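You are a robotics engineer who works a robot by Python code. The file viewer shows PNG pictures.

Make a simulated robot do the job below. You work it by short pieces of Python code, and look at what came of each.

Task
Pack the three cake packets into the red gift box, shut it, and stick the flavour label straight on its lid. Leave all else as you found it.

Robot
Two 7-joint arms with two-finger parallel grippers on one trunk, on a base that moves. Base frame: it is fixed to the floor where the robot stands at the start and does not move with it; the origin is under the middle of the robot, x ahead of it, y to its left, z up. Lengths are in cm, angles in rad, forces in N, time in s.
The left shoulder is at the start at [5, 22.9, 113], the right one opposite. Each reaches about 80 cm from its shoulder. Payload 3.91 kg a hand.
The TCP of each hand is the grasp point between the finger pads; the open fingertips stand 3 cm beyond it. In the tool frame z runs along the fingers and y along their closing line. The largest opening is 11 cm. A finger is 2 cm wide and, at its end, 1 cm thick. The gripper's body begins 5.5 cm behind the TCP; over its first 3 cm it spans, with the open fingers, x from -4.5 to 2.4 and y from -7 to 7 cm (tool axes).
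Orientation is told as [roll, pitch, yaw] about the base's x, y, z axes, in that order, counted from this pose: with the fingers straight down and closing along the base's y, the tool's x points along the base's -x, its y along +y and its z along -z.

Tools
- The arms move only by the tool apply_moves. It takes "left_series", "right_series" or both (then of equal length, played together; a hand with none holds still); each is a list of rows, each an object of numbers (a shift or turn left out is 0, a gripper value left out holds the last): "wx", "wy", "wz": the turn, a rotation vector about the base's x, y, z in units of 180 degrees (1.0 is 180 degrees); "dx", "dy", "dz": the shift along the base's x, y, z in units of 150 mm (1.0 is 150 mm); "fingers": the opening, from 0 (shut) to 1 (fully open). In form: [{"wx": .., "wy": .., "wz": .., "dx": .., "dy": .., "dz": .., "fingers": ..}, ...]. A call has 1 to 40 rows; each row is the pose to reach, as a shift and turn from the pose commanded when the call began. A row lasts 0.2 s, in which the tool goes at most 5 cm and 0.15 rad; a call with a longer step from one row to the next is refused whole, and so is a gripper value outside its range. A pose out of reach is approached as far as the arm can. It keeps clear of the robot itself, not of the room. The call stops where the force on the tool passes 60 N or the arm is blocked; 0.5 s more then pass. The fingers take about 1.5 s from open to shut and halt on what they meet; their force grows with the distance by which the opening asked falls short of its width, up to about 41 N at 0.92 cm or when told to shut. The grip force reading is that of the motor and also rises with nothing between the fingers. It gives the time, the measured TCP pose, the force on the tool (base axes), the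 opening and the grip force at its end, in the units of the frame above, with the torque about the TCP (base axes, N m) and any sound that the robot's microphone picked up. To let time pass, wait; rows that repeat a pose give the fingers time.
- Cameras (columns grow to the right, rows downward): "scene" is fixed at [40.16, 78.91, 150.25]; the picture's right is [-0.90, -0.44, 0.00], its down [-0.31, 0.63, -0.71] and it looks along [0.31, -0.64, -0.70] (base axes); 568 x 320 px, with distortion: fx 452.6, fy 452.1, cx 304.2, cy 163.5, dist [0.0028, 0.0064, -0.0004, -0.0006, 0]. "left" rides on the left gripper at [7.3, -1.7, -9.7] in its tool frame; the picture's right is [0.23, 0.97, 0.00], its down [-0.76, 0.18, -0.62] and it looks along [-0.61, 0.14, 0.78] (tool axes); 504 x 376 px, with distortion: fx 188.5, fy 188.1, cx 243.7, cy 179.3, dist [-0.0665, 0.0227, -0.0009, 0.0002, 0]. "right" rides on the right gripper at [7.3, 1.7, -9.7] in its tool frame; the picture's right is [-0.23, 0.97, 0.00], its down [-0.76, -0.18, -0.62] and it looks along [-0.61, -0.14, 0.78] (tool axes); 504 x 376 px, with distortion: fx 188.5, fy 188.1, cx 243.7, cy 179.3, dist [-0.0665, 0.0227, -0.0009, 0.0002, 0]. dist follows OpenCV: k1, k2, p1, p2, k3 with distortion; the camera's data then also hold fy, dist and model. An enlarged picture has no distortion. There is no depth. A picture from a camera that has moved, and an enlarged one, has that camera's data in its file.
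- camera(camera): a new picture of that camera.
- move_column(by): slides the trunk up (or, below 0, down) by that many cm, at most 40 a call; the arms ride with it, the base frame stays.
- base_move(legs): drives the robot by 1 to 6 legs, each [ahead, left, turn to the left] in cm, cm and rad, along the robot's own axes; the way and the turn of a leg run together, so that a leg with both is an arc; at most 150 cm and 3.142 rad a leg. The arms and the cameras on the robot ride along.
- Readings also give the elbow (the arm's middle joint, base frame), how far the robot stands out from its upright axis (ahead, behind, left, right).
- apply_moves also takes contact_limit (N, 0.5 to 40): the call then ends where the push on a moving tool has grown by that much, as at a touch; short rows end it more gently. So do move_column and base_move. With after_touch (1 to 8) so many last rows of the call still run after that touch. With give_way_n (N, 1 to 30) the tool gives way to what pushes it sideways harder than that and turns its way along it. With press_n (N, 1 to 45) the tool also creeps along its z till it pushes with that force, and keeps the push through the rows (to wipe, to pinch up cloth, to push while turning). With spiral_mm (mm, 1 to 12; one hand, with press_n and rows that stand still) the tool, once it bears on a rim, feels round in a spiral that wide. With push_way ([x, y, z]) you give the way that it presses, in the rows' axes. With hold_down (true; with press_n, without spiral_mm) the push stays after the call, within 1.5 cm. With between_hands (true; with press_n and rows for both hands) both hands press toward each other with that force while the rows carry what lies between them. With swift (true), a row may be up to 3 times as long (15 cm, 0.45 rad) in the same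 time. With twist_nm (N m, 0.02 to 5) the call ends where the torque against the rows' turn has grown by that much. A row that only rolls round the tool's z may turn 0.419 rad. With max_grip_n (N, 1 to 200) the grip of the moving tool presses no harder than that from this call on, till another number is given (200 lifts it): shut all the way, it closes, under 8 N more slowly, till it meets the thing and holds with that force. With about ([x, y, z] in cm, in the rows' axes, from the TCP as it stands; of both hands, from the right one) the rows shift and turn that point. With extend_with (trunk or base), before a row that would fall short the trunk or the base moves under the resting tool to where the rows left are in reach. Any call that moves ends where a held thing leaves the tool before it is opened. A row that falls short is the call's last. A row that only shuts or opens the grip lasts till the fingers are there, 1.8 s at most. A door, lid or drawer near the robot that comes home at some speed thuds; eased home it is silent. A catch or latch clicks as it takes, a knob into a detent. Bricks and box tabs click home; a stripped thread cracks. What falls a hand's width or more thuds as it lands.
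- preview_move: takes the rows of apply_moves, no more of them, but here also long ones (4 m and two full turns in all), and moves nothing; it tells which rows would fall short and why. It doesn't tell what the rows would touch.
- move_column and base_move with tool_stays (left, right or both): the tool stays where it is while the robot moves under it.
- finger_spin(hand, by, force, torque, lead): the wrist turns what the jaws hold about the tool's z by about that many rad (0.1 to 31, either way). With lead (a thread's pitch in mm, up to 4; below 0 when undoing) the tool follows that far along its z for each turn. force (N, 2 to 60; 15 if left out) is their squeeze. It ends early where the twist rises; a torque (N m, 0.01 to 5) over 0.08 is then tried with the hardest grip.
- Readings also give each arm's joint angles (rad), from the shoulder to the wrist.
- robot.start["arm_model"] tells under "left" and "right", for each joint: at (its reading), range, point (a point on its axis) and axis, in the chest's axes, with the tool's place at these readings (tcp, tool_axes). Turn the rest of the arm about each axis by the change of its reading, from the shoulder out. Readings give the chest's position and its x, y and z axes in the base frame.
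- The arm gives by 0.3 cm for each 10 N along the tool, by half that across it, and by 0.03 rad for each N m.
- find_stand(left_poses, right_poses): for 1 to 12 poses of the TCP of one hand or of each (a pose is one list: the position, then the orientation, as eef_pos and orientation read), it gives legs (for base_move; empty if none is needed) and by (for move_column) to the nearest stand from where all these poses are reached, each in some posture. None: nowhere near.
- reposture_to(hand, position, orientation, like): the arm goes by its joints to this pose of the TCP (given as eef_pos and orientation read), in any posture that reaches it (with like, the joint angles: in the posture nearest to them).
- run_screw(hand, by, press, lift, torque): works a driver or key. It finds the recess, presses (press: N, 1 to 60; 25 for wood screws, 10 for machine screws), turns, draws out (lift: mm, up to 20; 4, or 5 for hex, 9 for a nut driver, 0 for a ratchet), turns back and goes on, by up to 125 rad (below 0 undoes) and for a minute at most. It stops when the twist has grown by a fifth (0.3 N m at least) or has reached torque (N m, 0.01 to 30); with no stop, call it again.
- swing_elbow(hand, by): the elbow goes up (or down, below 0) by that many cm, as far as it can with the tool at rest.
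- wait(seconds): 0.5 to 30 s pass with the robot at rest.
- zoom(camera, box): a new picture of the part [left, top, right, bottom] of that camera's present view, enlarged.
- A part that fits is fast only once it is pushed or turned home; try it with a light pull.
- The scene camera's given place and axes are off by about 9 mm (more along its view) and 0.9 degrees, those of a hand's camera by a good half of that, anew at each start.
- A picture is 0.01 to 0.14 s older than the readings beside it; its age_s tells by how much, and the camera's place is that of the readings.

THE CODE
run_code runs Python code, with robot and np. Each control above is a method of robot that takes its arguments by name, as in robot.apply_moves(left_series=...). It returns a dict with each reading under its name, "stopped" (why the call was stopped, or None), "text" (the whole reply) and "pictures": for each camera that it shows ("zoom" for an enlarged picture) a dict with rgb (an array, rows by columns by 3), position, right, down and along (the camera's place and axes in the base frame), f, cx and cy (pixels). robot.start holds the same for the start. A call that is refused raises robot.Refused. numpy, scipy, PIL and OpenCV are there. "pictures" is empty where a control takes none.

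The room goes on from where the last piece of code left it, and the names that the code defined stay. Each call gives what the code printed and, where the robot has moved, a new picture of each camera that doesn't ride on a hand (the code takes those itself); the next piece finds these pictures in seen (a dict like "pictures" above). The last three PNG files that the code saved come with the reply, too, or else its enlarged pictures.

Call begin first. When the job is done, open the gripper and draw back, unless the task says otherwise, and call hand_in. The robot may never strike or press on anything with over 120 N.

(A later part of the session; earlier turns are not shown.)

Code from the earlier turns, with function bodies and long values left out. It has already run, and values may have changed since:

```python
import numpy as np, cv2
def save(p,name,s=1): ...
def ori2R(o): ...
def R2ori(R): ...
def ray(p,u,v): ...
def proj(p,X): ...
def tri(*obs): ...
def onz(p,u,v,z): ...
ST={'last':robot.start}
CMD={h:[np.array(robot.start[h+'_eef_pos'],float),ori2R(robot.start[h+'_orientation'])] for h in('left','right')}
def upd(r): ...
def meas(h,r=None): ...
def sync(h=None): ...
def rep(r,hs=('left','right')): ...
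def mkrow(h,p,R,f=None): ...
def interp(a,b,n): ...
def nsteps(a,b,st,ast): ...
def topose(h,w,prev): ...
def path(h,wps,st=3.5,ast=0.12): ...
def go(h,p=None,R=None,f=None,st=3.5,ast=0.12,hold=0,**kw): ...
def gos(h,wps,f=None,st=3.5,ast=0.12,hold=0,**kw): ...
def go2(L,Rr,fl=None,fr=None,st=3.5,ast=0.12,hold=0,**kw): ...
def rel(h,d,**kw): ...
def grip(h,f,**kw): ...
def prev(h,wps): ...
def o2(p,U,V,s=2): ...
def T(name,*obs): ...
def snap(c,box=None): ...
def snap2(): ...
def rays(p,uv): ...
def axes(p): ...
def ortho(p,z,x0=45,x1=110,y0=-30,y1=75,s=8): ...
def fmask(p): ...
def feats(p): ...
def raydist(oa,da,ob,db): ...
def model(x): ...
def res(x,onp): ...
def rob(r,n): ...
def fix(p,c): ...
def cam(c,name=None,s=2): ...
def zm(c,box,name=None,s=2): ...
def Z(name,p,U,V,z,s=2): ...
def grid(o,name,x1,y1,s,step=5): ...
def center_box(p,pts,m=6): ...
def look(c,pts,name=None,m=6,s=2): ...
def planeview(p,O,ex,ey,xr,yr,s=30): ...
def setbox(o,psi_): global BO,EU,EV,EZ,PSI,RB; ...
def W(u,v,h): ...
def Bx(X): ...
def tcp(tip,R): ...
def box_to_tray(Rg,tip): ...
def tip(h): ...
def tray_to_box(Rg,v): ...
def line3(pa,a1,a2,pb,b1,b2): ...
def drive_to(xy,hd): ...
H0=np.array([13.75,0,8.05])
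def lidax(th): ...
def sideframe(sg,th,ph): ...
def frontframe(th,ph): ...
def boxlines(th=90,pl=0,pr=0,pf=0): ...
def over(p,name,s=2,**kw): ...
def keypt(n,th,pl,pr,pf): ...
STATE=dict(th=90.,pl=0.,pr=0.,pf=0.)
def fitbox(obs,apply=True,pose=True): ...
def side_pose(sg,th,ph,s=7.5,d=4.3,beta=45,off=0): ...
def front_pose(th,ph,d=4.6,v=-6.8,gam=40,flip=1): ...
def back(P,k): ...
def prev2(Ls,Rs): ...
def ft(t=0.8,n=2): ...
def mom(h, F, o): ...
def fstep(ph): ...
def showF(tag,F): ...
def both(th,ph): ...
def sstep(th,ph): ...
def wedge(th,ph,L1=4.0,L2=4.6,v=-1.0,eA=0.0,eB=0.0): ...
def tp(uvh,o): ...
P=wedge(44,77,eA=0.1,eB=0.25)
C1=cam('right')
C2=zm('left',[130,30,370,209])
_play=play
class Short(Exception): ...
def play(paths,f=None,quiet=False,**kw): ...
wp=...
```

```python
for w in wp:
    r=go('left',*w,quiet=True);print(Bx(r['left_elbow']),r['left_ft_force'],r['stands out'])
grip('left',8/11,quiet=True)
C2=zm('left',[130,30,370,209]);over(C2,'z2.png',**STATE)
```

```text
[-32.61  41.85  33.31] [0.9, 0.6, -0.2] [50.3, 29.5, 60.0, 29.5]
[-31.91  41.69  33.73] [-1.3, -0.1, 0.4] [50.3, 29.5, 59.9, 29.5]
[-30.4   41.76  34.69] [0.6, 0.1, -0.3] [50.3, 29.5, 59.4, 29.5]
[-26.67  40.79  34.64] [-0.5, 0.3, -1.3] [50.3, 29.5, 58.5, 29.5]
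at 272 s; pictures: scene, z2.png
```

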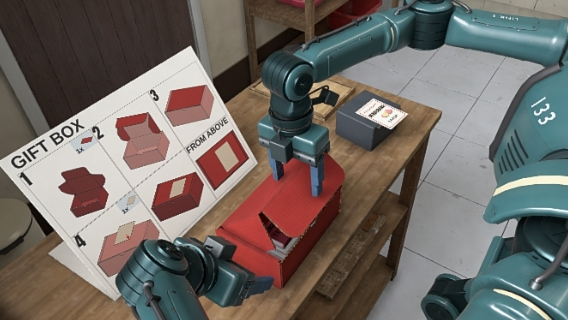

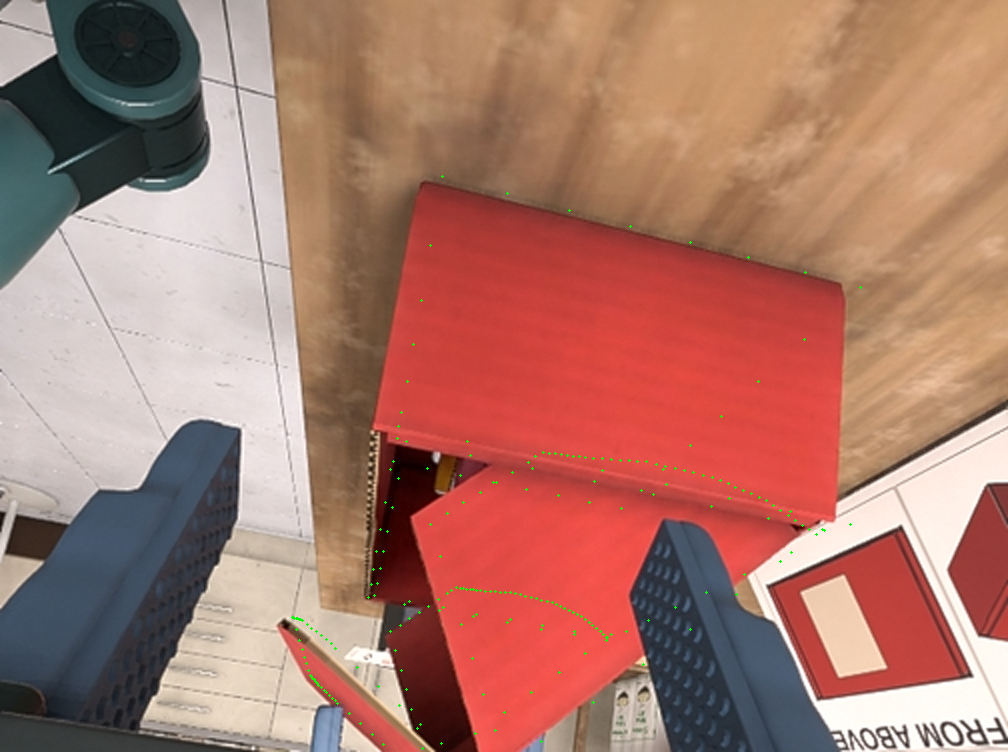

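```python
STATE.update(pl=89,pr=89)
fitbox([(C2,'FLb',422,182),(C2,'BLb',845,284),(C2,'FLt',374,428),(C2,'BLt',832,520),(C2,'FRt',365,599),(C2,'ttL',412,517),(C1,'BRt',150,80),(C1,'lidR',325,0)][:7])
STATE.update(pl=89,pr=89)
def wstep(th,ph,**k):
    p,R,w=wedge(th,ph,**k);go('right',p,R,f=w/11,st=0.4,ast=0.03,hold=2,quiet=True,max_grip_n=12)
    F=ft(0.5,1);print(th,ph,'w cmd %.2f'%w,ST['last']['right_grip_width'],'gf',ST['last']['right_finger_force'],'F',F['right'][0]@RB)
for th,ph in((43,85),(42,93),(41,100)):
    wstep(th,ph)
STATE.update(th=th,pf=ph)
C2=zm('left',[130,50,370,229]);over(C2,'z2.png',**STATE)
C1=cam('right');over(C1,'z1.png',**STATE)
```

```text
pose [63.46 30.06] -0.098 th,pl,pr,pf [43.73 91.81 89.   77.  ] res [0.05 0.03 0.08 0.11 0.16 0.   0.16]
43 85 w cmd 6.56 6.61 gf 0.6 F [-0.47  0.2   1.07]
42 93 w cmd 6.15 6.14 gf 1.2 F [-0.89 -0.27  0.68]
41 100 w cmd 5.78 5.59 gf 1.1 F [-0.22 -0.33  2.08]
at 278 s; pictures: scene, z2.png, z1.png
```

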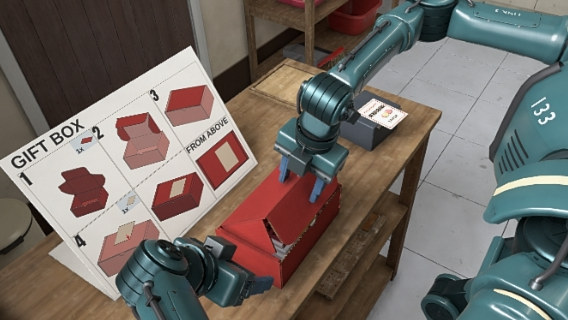

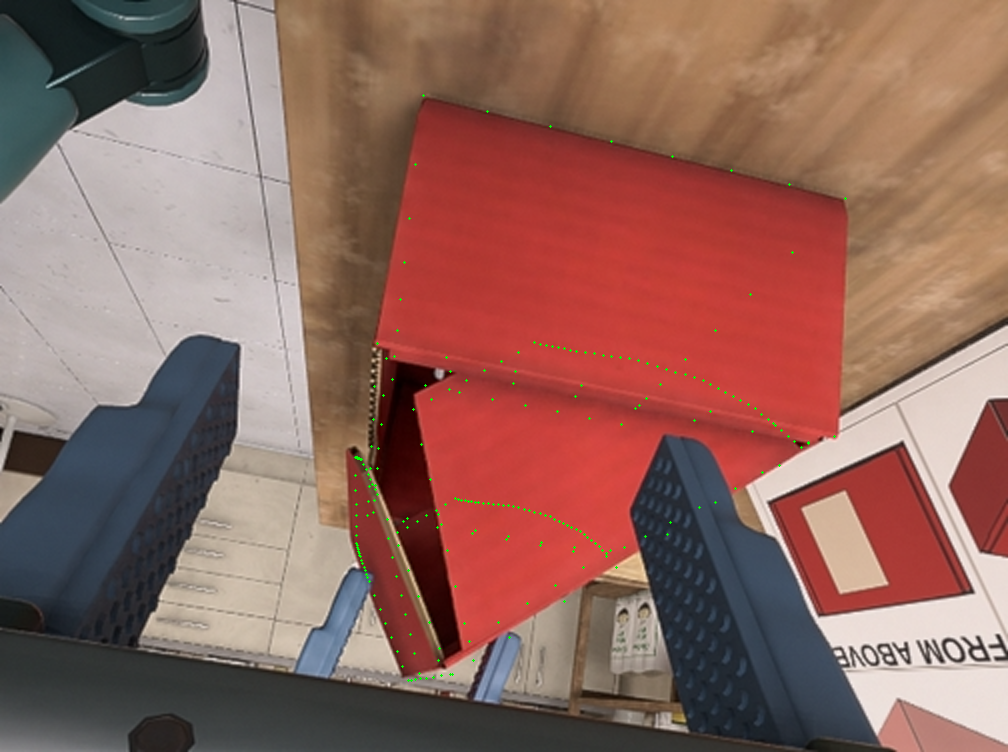

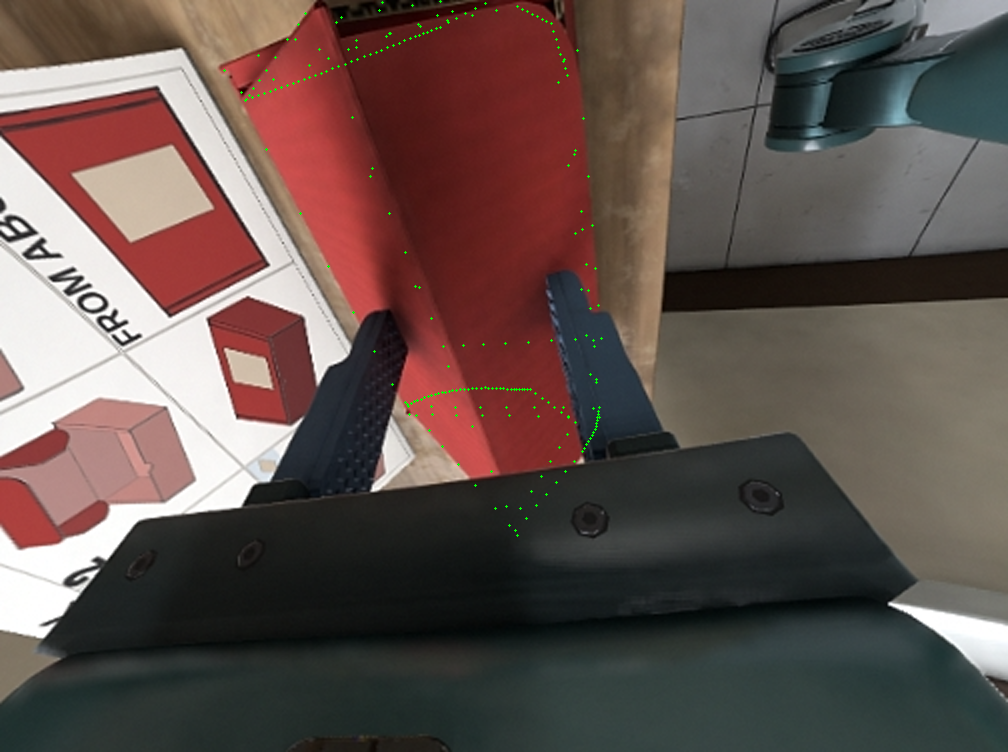

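```python
wstep(39.5,110)
STATE.update(th=38,pf=110)
C2=zm('left',[170,110,290,220]);over(C2,'z2.png',**STATE)
C1=zm('right',[180,0,330,112]);over(C1,'z1.png',**STATE)
```

```text
39.5 110 w cmd 5.20 5.25 gf 0.8 F [-0.94 -1.21  2.63]
at 280 s; pictures: scene, z2.png, z1.png
```

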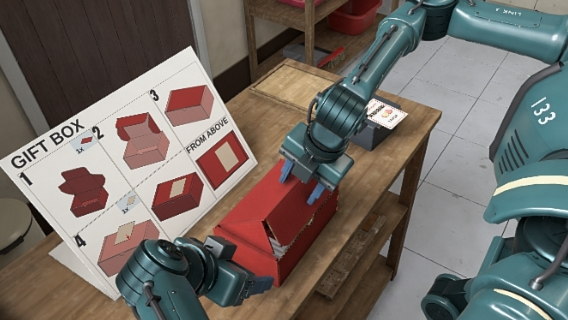

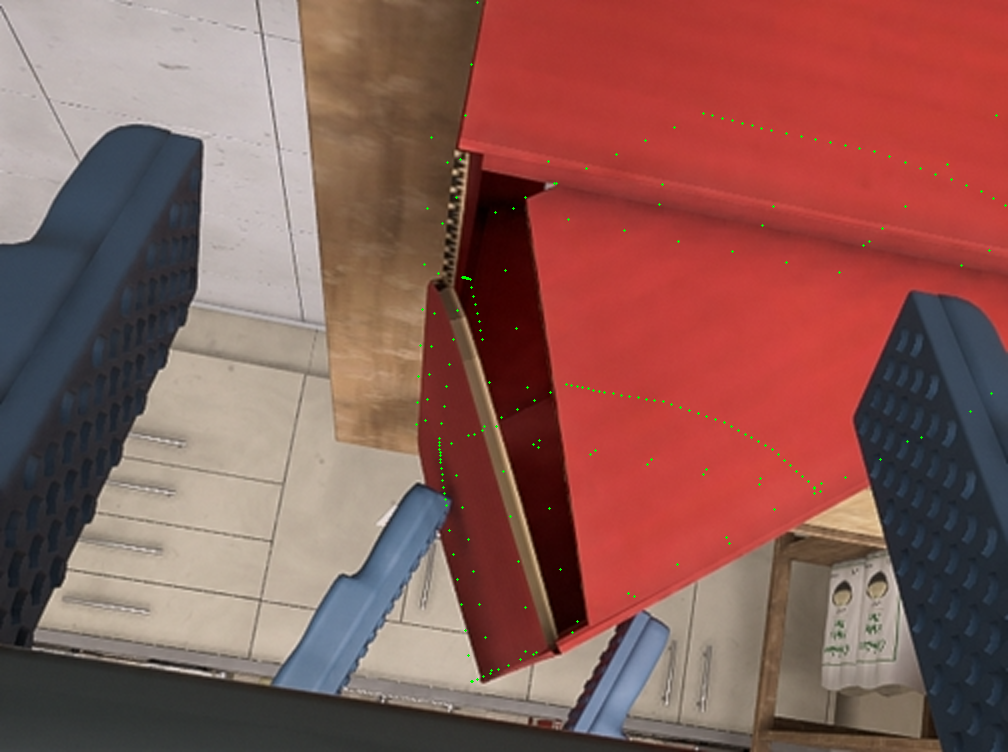

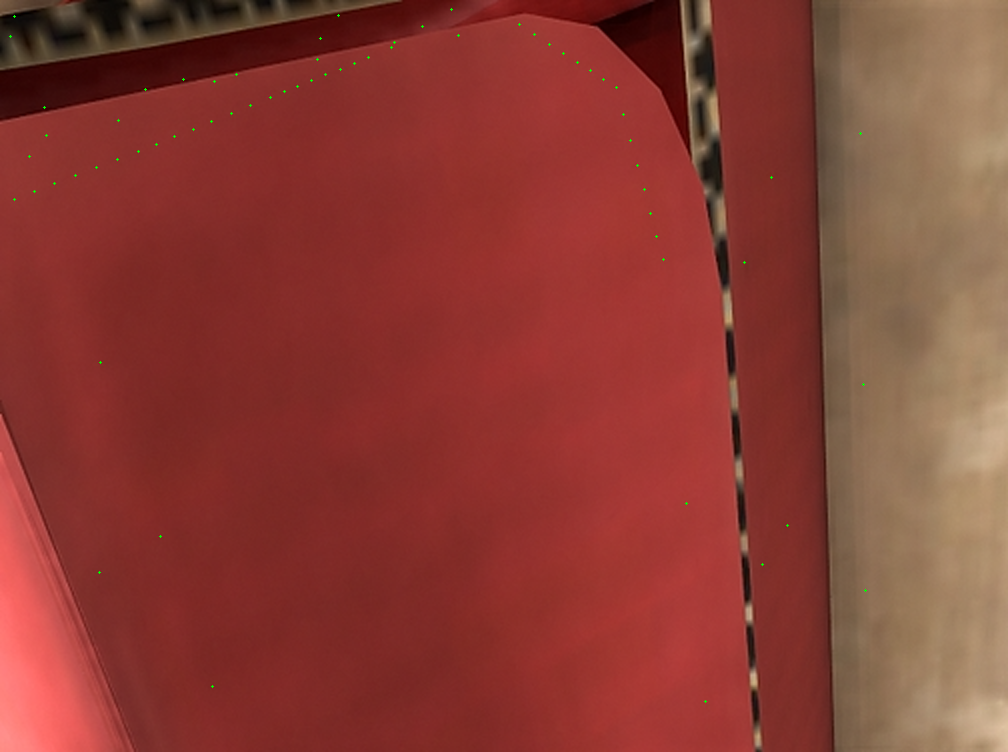

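```python
wstep(38.5,116)
STATE.update(th=37,pf=112)
C2=zm('left',[190,120,270,180]);over(C2,'z2.png',**STATE)
C1=zm('right',[180,0,330,112]);over(C1,'z1.png',**STATE)
```

```text
38.5 116 w cmd 4.84 4.88 gf 2.2 F [0.63 1.37 1.25]
at 282 s; pictures: scene, z2.png, z1.png
```

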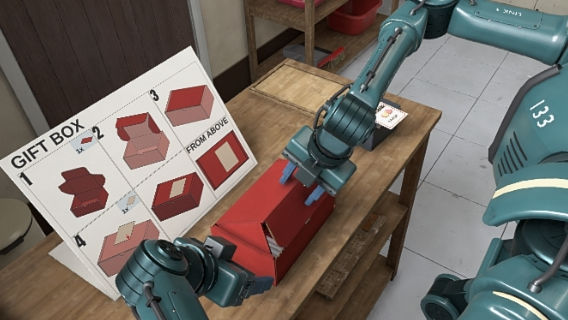

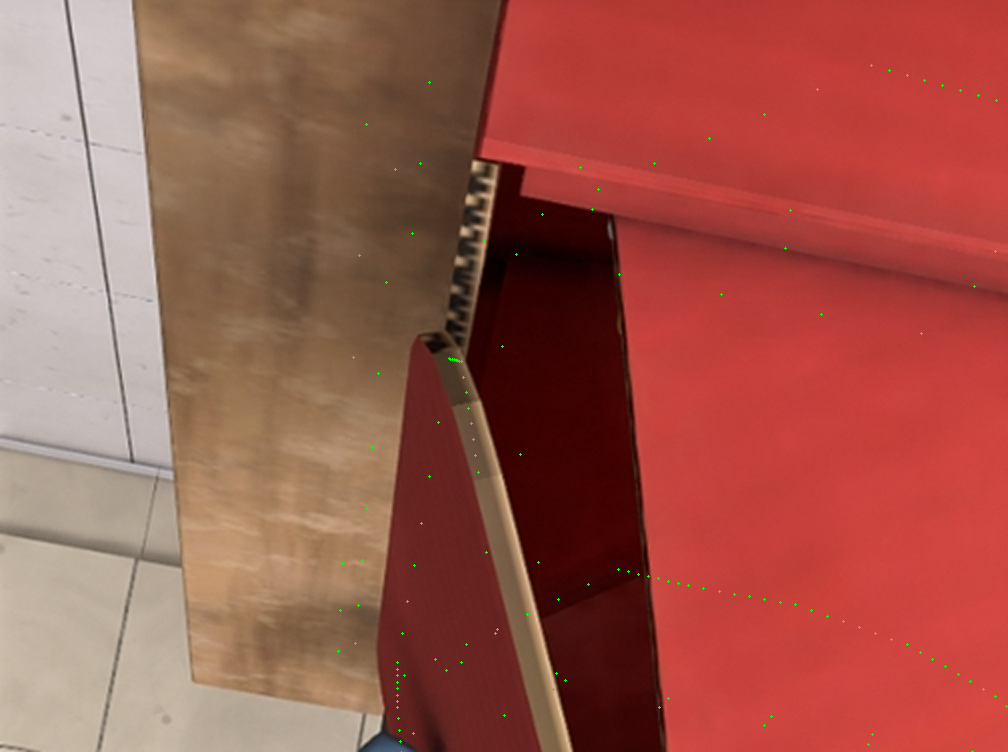

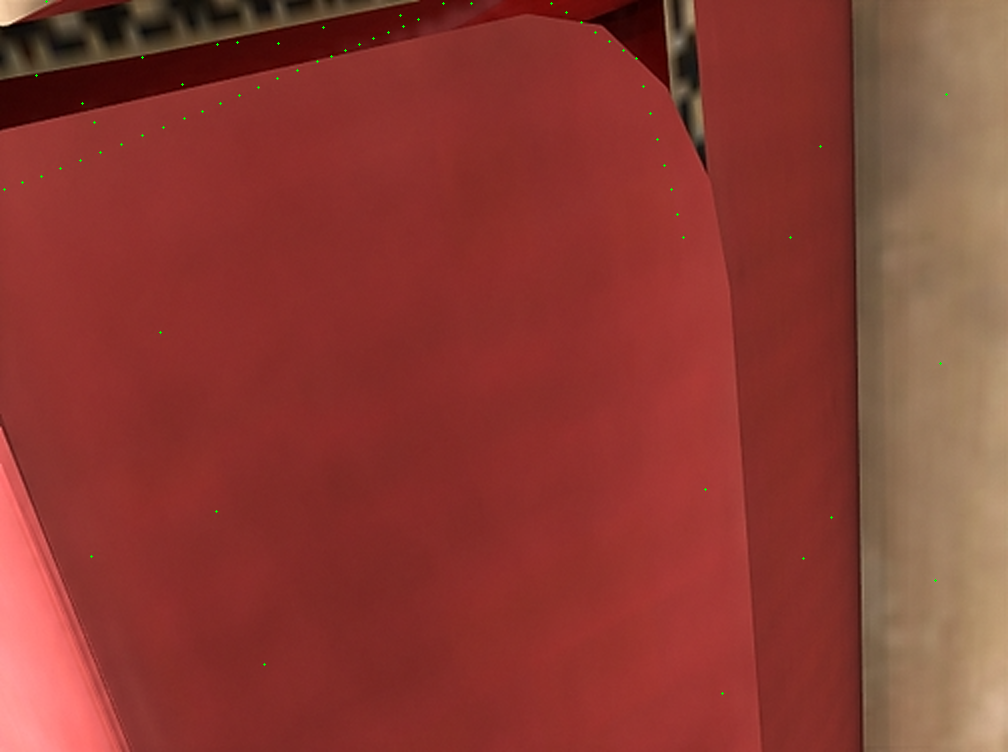

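```python
C2=zm('left',[130,50,370,229]);save(C2,'z2.png',2)
C1=cam('right','z1.png')
```

```text
at 282 s; pictures: z2.png, z1.png
```

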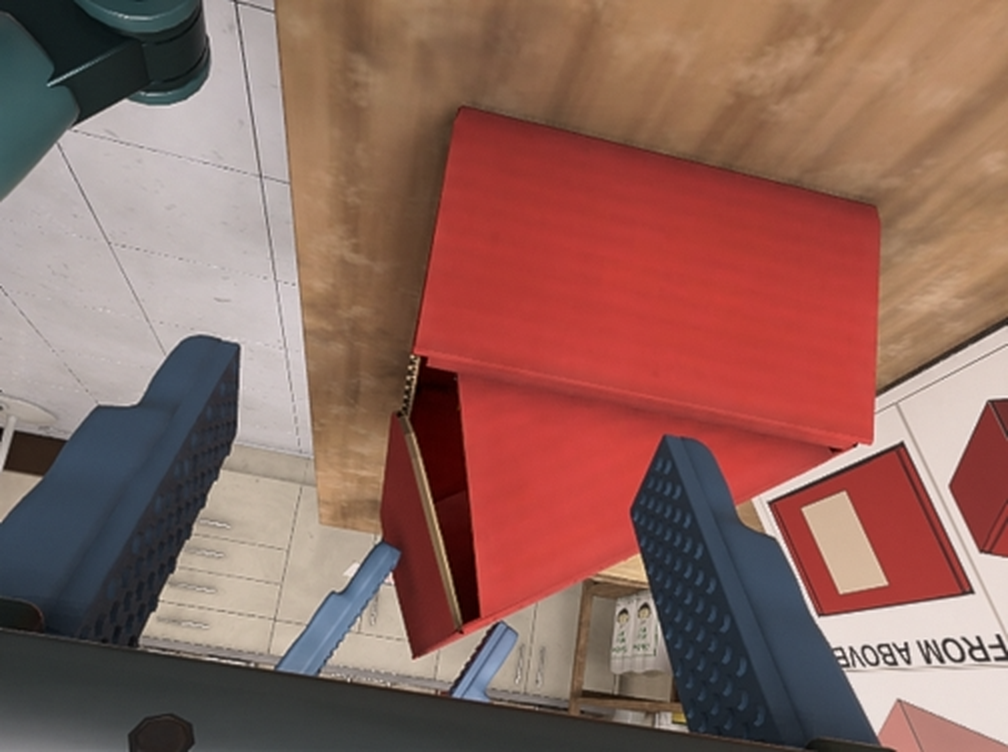

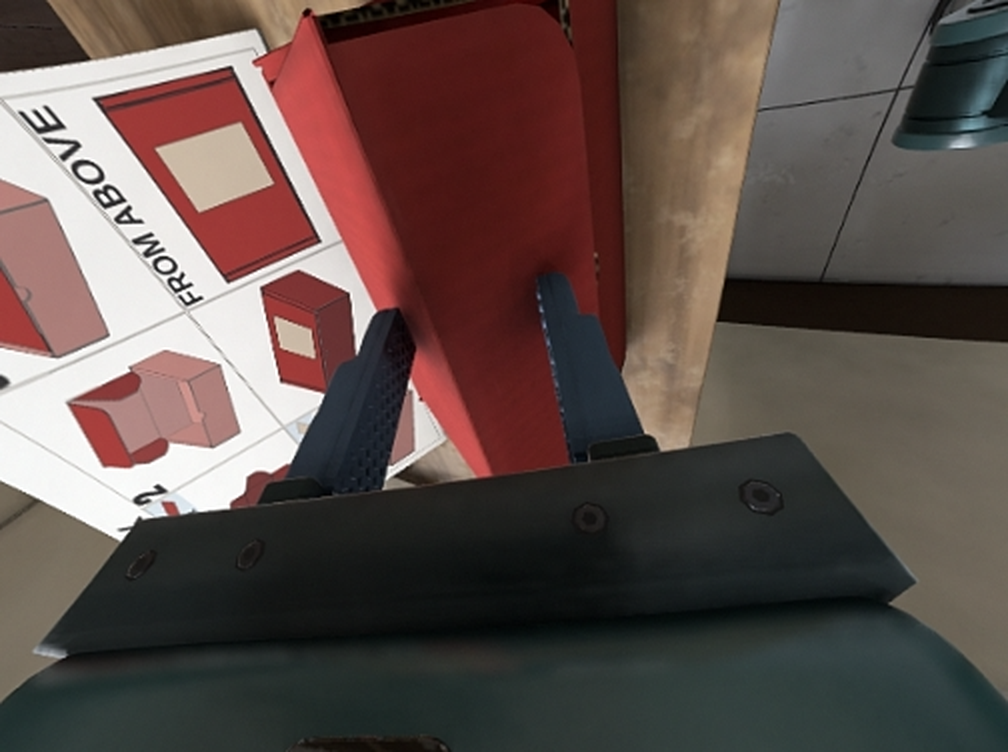

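```python
fitbox([(C2,'FLb',461,106),(C2,'BLb',878,206),(C2,'FLt',415,354),(C2,'BLt',870,443),(C2,'lidL',462,634),(C2,'lidR',413,658),(C1,'BRt',254,62),(C1,'lidR',308,12)])
def tips(h):
    p,R=meas(h);w=ST['last'][h+'_grip_width'];return Bx(p+R@[0,-w/2,3]),Bx(p+R@[0,w/2,3])
print(tips('right'))
def wplay(seq,**kw):
    rows=[]
    for a in seq:
        p,R,w=wedge(*a);rows.append(mkrow('right',p,R,w/11))
    r=upd(robot.apply_moves(right_series=rows,**kw));CMD['right']=[p,R]
    if r['stopped'] or 'out of reach' in r['text']: sync('right');print(r['text'])
    F=ft(0.5,1);print(seq[-1],'w cmd %.2f'%w,ST['last']['right_grip_width'],'gf',ST['last']['right_finger_force'],'F',F['right'][0]@RB)
def lin(a,b,n): return [tuple(np.array(a,float)+(np.array(b,float)-a)*i/n) for i in range(1,n+1)]
th0=STATE['th']
q0=(th0,106,3.3,4.6,-1,0,0);q1=(39,82,4.0,4.8,0,0.1,0.1);q2=(39,80,8,5.2,0,0.3,0.2)
print([wedge(*q)[2] for q in(q0,q1,q2)],Bx(wedge(*q0)[0]),Bx(CMD['right'][0]),R2ori(wedge(*q0)[1]),R2ori(CMD['right'][1]))
```

```text
pose [64.64 29.96] -0.095 th,pl,pr,pf [ 34.32  89.    89.   112.  ] res [0.07 0.04 0.1  0.14 0.13 0.17 0.17 0.03]
(array([ 5.4 , -1.  , 14.05]), array([ 0.99, -0.97, 11.95]))
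[np.float64(5.10071012485335), np.float64(6.98920810548015), np.float64(10.764834086361436)] [ 1.73 -1.   15.19] [ 1.78 -1.03 15.71] [-0.53  0.    1.48] [-0.45  0.    1.47]
at 282 s; pictures: none, as the robot has not moved
```

```python
q1=(37,90,4.0,4.8,0,0.1,0.1);q2=(38,88,7.5,5.2,0,0.25,0.1)
p,R,w=wedge(*q1);go('right',p,R,f=w/11,st=0.4,ast=0.04,hold=1,quiet=True)
wplay(lin(q1,q2,10)+[q2])
STATE.update(th=37,pf=88)
C2=zm('left',[130,50,370,229]);over(C2,'z2.png',**STATE)
```

```text
(38, 88, 7.5, 5.2, 0, 0.25, 0.1) w cmd 9.70 9.67 gf 0.6 F [ 0.05 -0.27  2.57]
at 287 s; pictures: scene, z2.png
```

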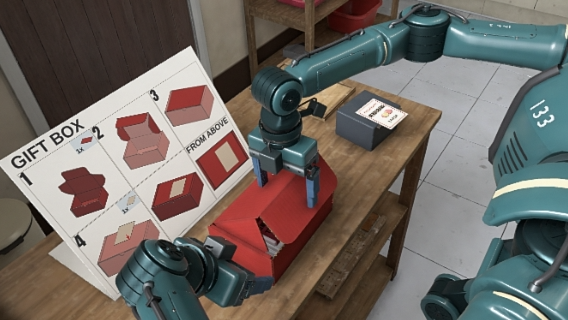

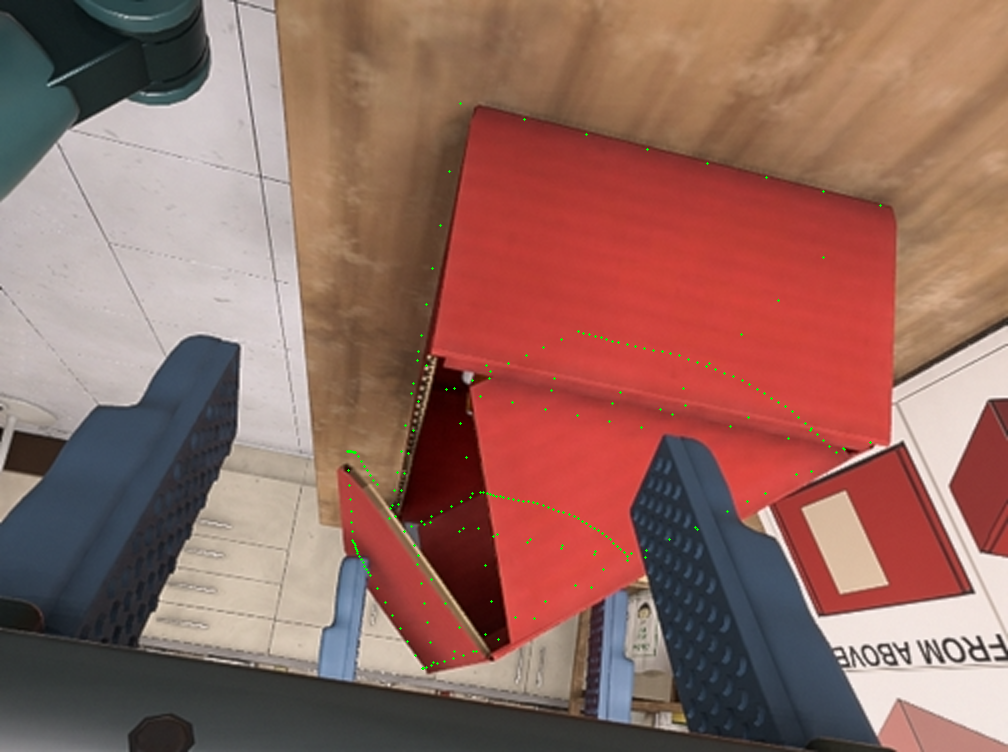

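```python
fitbox([(C2,'FLb',477,106),(C2,'BLb',895,208),(C2,'FLt',431,354),(C2,'BLt',888,443),(C2,'lidL',492,659),(C2,'lidR',428,672),(C2,'FRt',397,516),(C2,'ttL',471,385)])
STATE.update(pl=89);print(tips('right'))
qa=(STATE['th']+0.3,87,7.5,5.2,0,0.0,0.0);qb=(STATE['th'],103,7.5,5.2,0,0.0,0.0)
wplay([qa]+lin(qa,qb,8)+[qb])
STATE.update(pf=103)
C2=zm('left',[130,50,370,229]);over(C2,'z2.png',**STATE)
```

```text
pose [65.05 30.09] -0.099 th,pl,pr,pf [37.5  84.53 89.   88.  ] res [0.1  0.07 0.11 0.16 0.1  0.1  0.17 0.06]
(array([ 8.92, -0.14, 12.17]), array([-0.74, -0.17, 12.62]))
(np.float64(37.50021581884598), 103, 7.5, 5.2, 0, 0.0, 0.0) w cmd 8.34 8.36 gf 0.7 F [-1.   -0.91  2.66]
at 289 s; pictures: scene, z2.png
```

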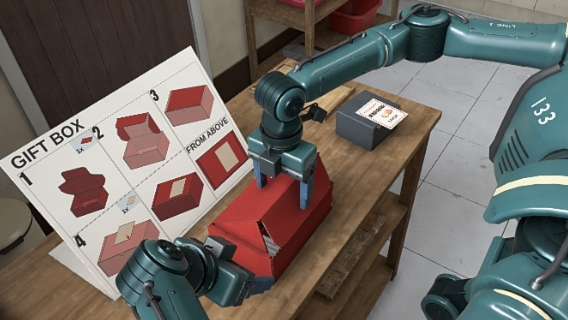

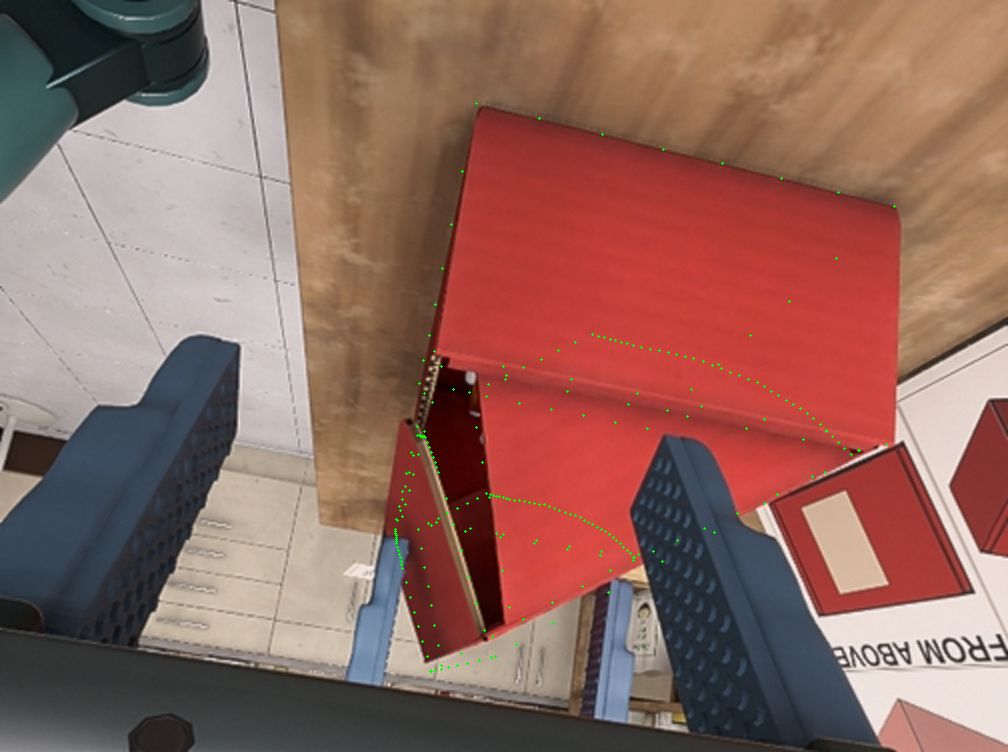

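```python
qc=(qb[0],113,7.5,5.2,0,0.0,0.0)
wplay(lin(qb,qc,2)+[qc]*2)
STATE.update(th=35,pf=111)
C2=zm('left',[190,120,290,195]);over(C2,'z2.png',**STATE)
C1=zm('right',[200,0,380,134]);over(C1,'z1.png',**STATE)
```

```text
(np.float64(37.50021581884598), 113, 7.5, 5.2, 0, 0.0, 0.0) w cmd 7.51 7.56 gf 1.9 F [0.29 1.91 2.2 ]
at 291 s; pictures: scene, z2.png, z1.png
```

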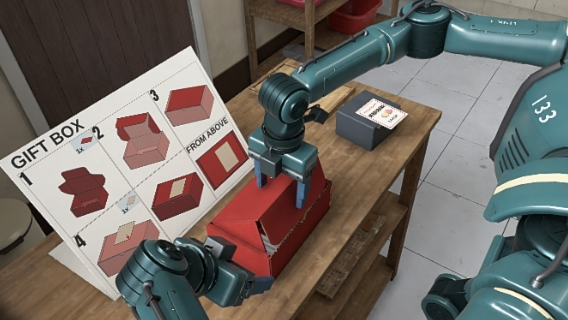

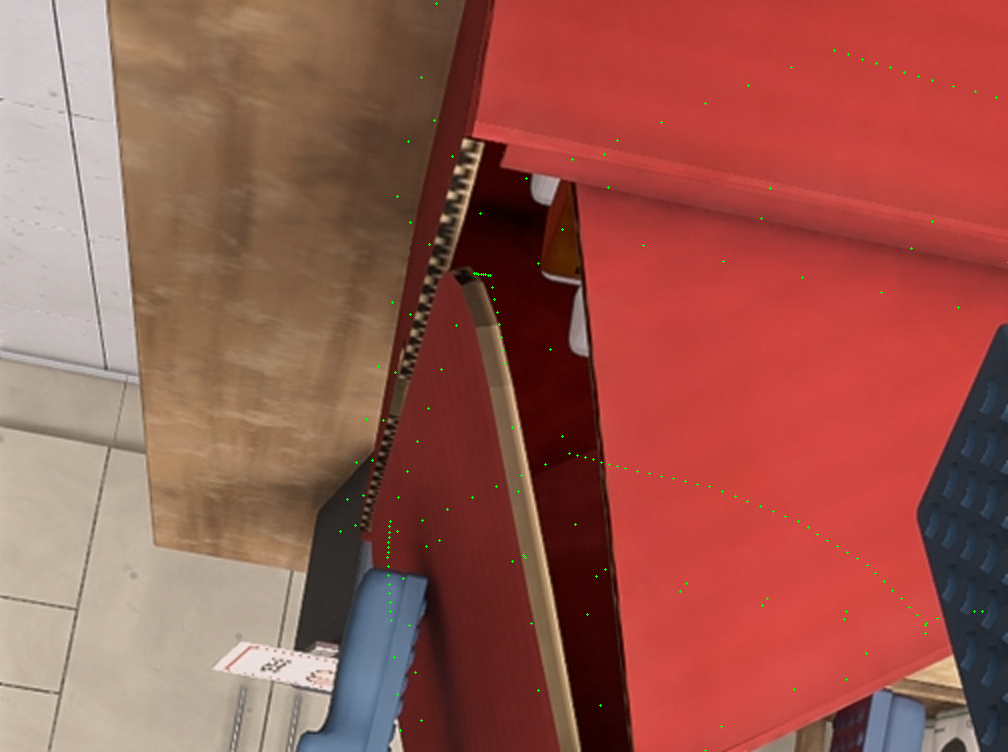

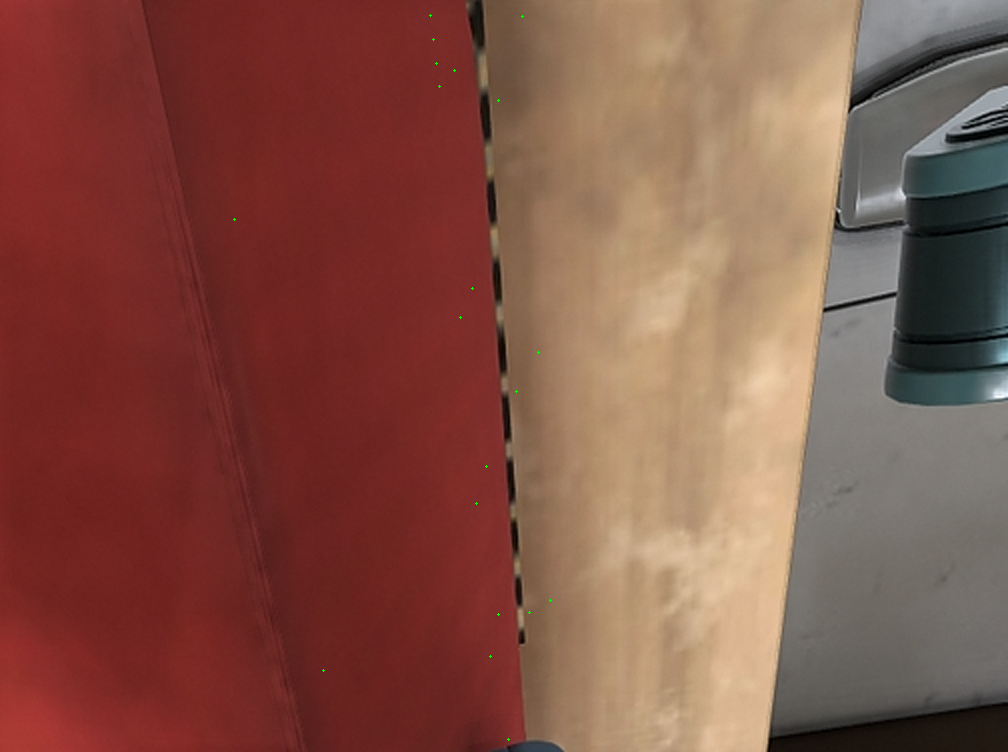

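```python
C2=zm('left',[205,130,255,168],'z2.png')
C1=cam('right','z1.png')
zm('scene',[255,205,335,265],'z3.png');
```

```text
at 291 s; pictures: z2.png, z1.png, z3.png
```

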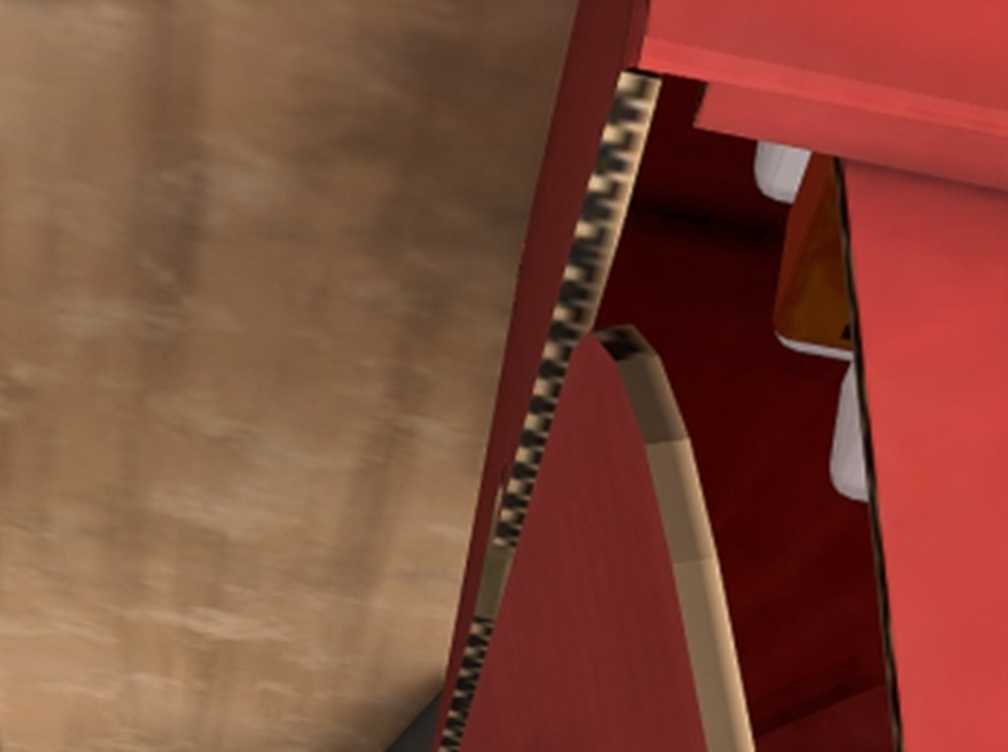

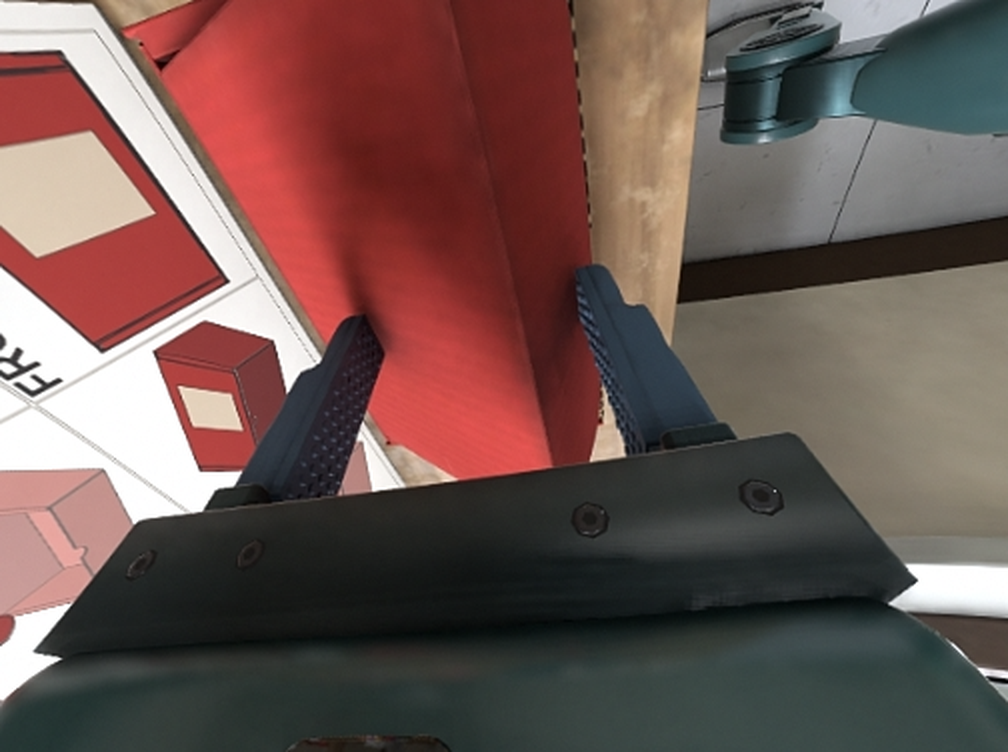

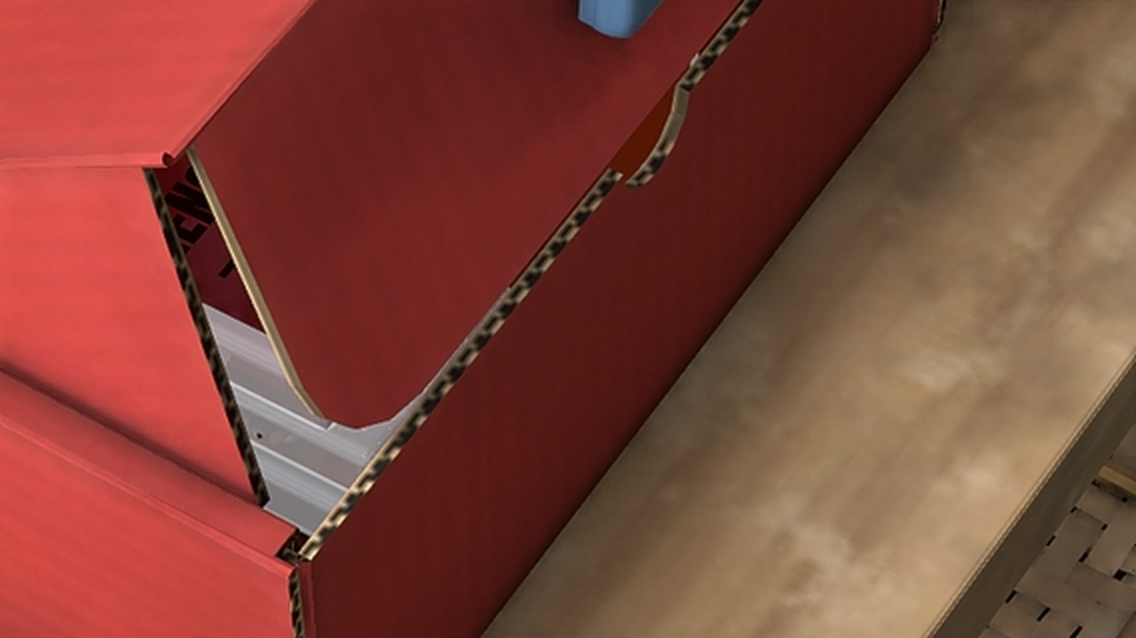

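```python
qd=(qc[0]-0.5,117,7.5,5.2,0,0,0);qe=(qc[0]-6,117,7.5,5.2,0,0,0)
wplay([qd]*3+lin(qd,qe,5)+[qe],contact_limit=8)
print(tips('right'))
C2=zm('left',[190,100,290,175],'z2.png')
zm('scene',[235,190,345,275],'z3.png');
```

```text
t: 292.7
left_eef_pos: [67.45, 48.67, 92.91]
left_orientation: [0.005, -0.7, -1.699]
left_ft_force: [0.1, 0.6, -0.8]
left_torque: [-0.01, -0.01, 0.02]
left_grip_width: 8.03
left_finger_force: 0.0
left_joint angles: [1.388, 1.342, -1.576, 1.744, 2.192, -1.176, -1.37]
left_elbow: [42.51, 73.9, 112.93]
right_eef_pos: [69.71, 29.59, 91.94]
right_orientation: [-0.176, 0.003, 1.468]
right_ft_force: [-2.0, 0.6, 2.5]
right_torque: [0.03, 0.15, 0.02]
right_grip_width: 7.26
right_finger_force: 1.4
right_joint angles: [1.548, -0.127, -1.672, 1.255, 1.405, -1.438, -0.188]
right_elbow: [55.22, 2.21, 113.38]
right joints allow a turn about the tool's z of: [3.491, -2.793]
trunk travel left (down, up): [-36.5, 13.8]
robot x, y, heading: [22.39, 23.21, -0.124]
stands out: [51.5, 29.5, 58.4, 29.5]
chest position: [22.1, 23.28, 114.54]
chest axes: [[0.9924, -0.1231, 0.0002], [0.1231, 0.9924, 0.0], [-0.0002, 0.0, 1.0]]
stopped in row 9 (right hand): the held thing left the tool; the commanded pose is now the measured one
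(np.float64(31.50021581884598), 117, 7.5, 5.2, 0, 0, 0) w cmd 7.17 7.19 gf 2.3 F [0.41 0.25 1.04]
(array([ 8.77, -0.08, 11.63]), array([ 1.7 , -0.04, 10.36]))
at 293 s; pictures: scene, z2.png, z3.png
```

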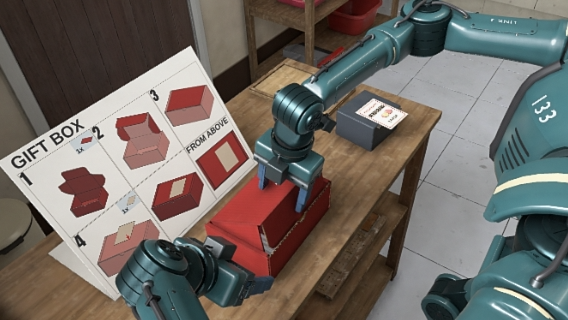

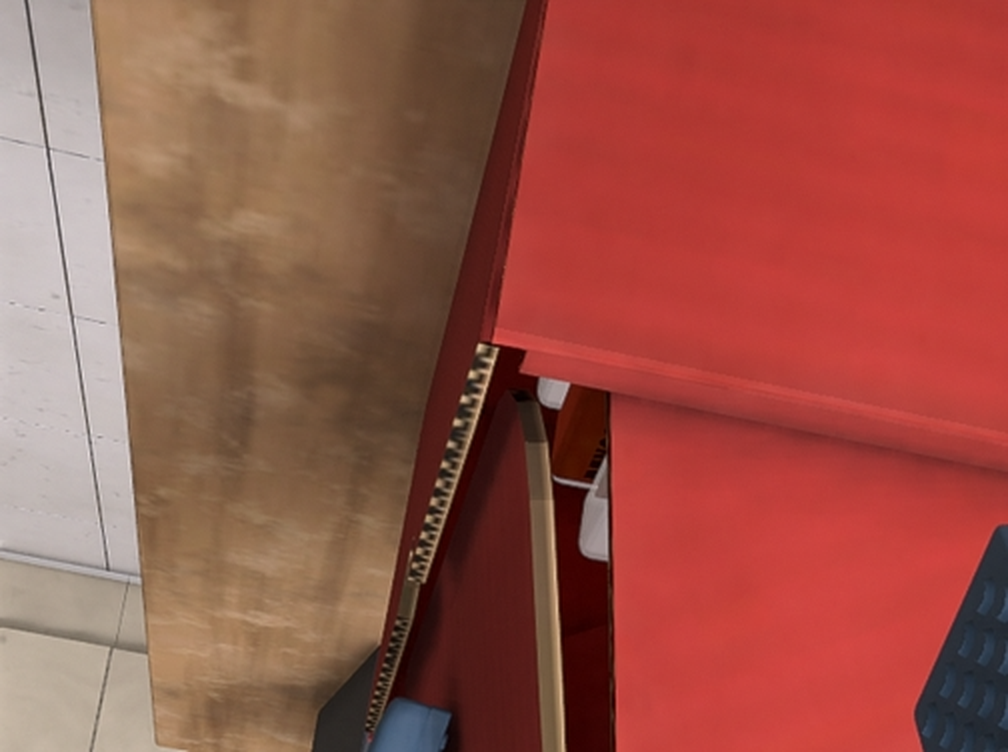

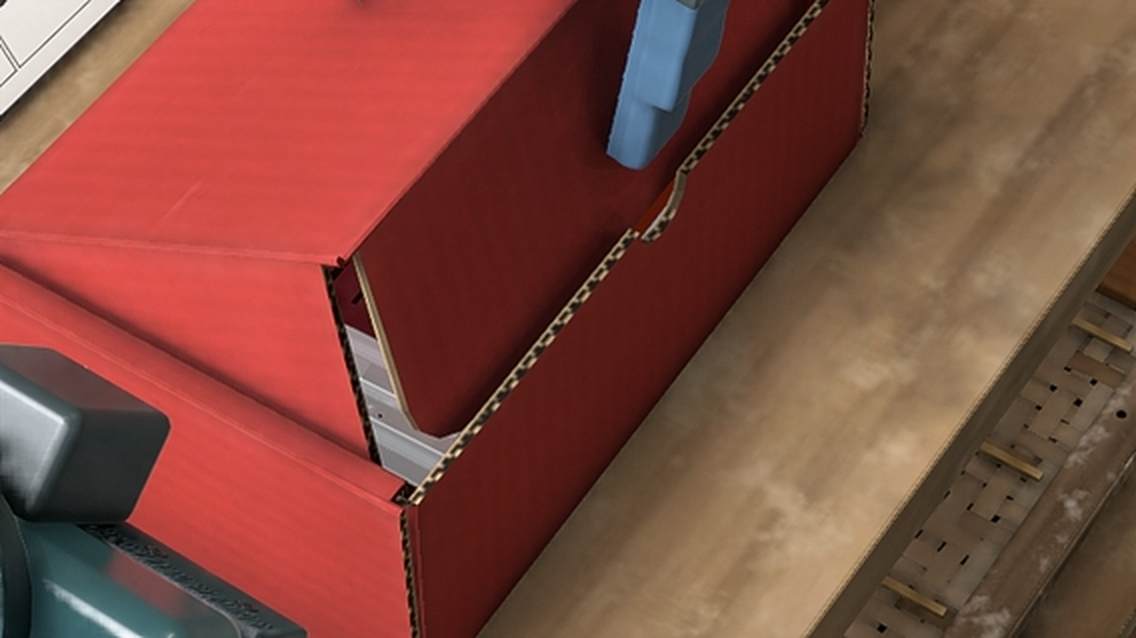

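```python
qf=(qe[0]-4,114,7.5,5.2,0,0,0)
wplay(lin(qe,qf,4)+[qf])
A,B=tips('right');print(A,B)
def rear_pose(A,tilt,w):
    y=np.array([-np.cos(tilt),0,-np.sin(tilt)]);x=np.array([0,-1.,0]);z=np.cross(x,y);R=RB@np.stack([x,y,z],1)
    return tcp(W(*(np.array(A)+y*w/2)),R),R
t0=np.arctan2(A[2]-B[2],A[0]-B[0]);w0=np.linalg.norm(A-B);rows=[]
for k in np.linspace(0,1,11)[1:]:
    w=w0+(10.5-w0)*k;P=rear_pose(A,t0*(1-0.7*k),w);rows.append(mkrow('right',*P,w/11))
r=upd(robot.apply_moves(right_series=rows+rows[-1:]));CMD['right']=list(P);rep(r,['right']);print(tips('right'),ft(0.5,1)['right'][0]@RB)
C2=zm('left',[130,50,370,229],'z2.png')
```

```text
(np.float64(27.50021581884598), 114, 7.5, 5.2, 0, 0, 0) w cmd 7.42 7.71 gf 0.1 F [ 0.58 -0.35  2.42]
[ 8.75 -0.   10.93] [ 1.3  -0.02  8.97]
t=297.7 stopped=None
 right pos=[68.33, 29.85, 91.41] ori=[-0.078, 0.002, 1.472] F=[-0.8, -0.6, 0.2] T=[0.05, 0.01, 0.02] w=10.76 gf=0.0 elbow=[55.2, 2.22, 112.61] 
  right joints allow a turn about the tool's z of: [3.491, -2.793]
(array([ 8.88,  0.08, 10.84]), array([-1.84,  0.07, 10.  ])) [ 0.34 -0.07  0.01]
at 298 s; pictures: scene, z2.png
```

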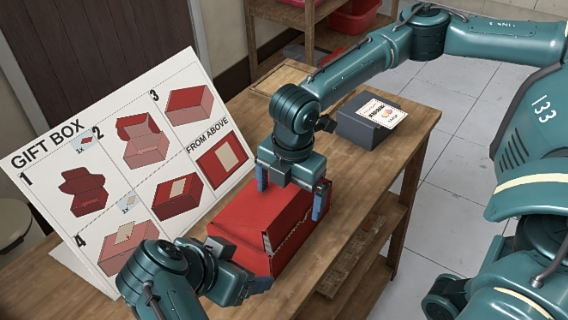

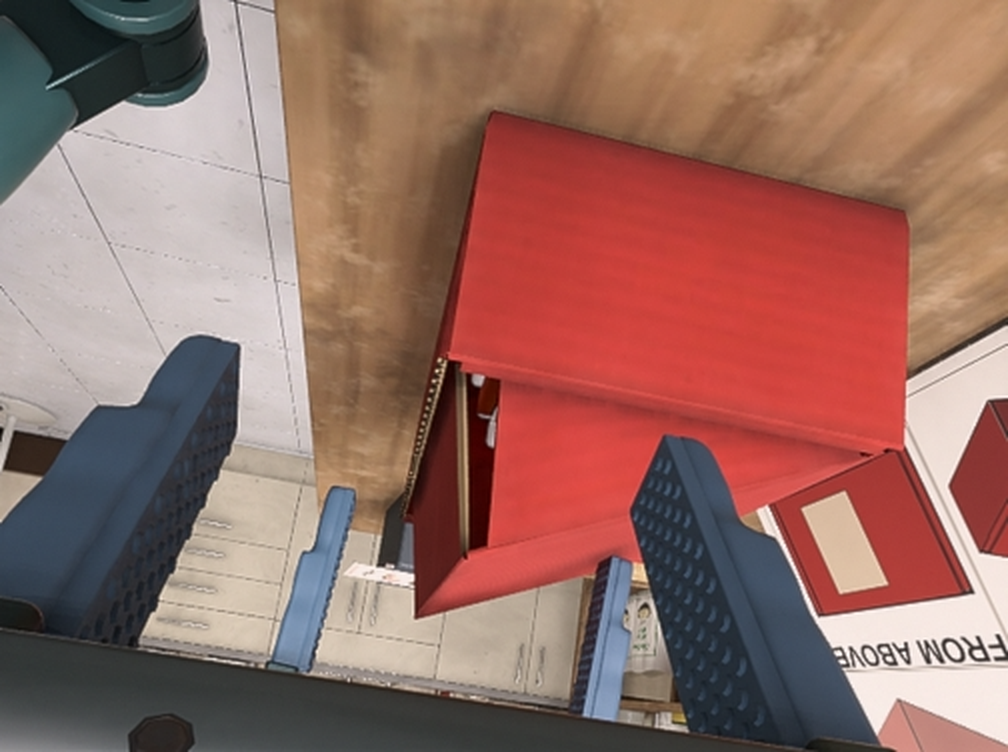

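```python
fitbox([(C2,'FLb',492,111),(C2,'BLb',906,211),(C2,'FLt',446,355),(C2,'BLt',902,448),(C2,'lidL',467,558),(C2,'lidR',416,617),(C2,'FRt',404,516)])
rel('right',[0,0,6],st=2,quiet=True)
Rd=ori2R([0,0,PSI+np.pi/2])
def lidpt(th,s=11.0): a,n=lidax(th);return H0+s*a-0.15*n
th=STATE['th']
go('right',*tp(lidpt(th)+[0,0,3],Rd),f=0,hold=5,quiet=True)
for t in(th,18,12,7):
    r=go('right',*tp(lidpt(t)+[0,0,np.tan(np.radians(t))*0.9],Rd),st=0.5,contact_limit=10,hold=1,quiet=True)
    print(t,Bx(tip('right')),ft(0.5,1)['right'][0]@RB)
    if r['stopped']:break
C2=zm('left',[130,50,370,229],'z2.png')
```

```text
pose [65.52 30.07] -0.101 th,pl,pr,pf [ 24.2  89.   89.  111. ] res [0.12 0.05 0.12 0.18 0.06 0.03 0.24]
24.196795099806625 [ 3.84  0.12 12.97] [-0.34  0.44 -0.2 ]
18 [ 3.41 -0.18 11.84] [-0.68 -0.43  3.09]
12 [ 3.05 -0.06 10.78] [-1.15 -0.75  3.4 ]
7 [ 3.04 -0.12  9.46] [-0.3   0.28  0.27]
at 309 s; pictures: scene, z2.png
```

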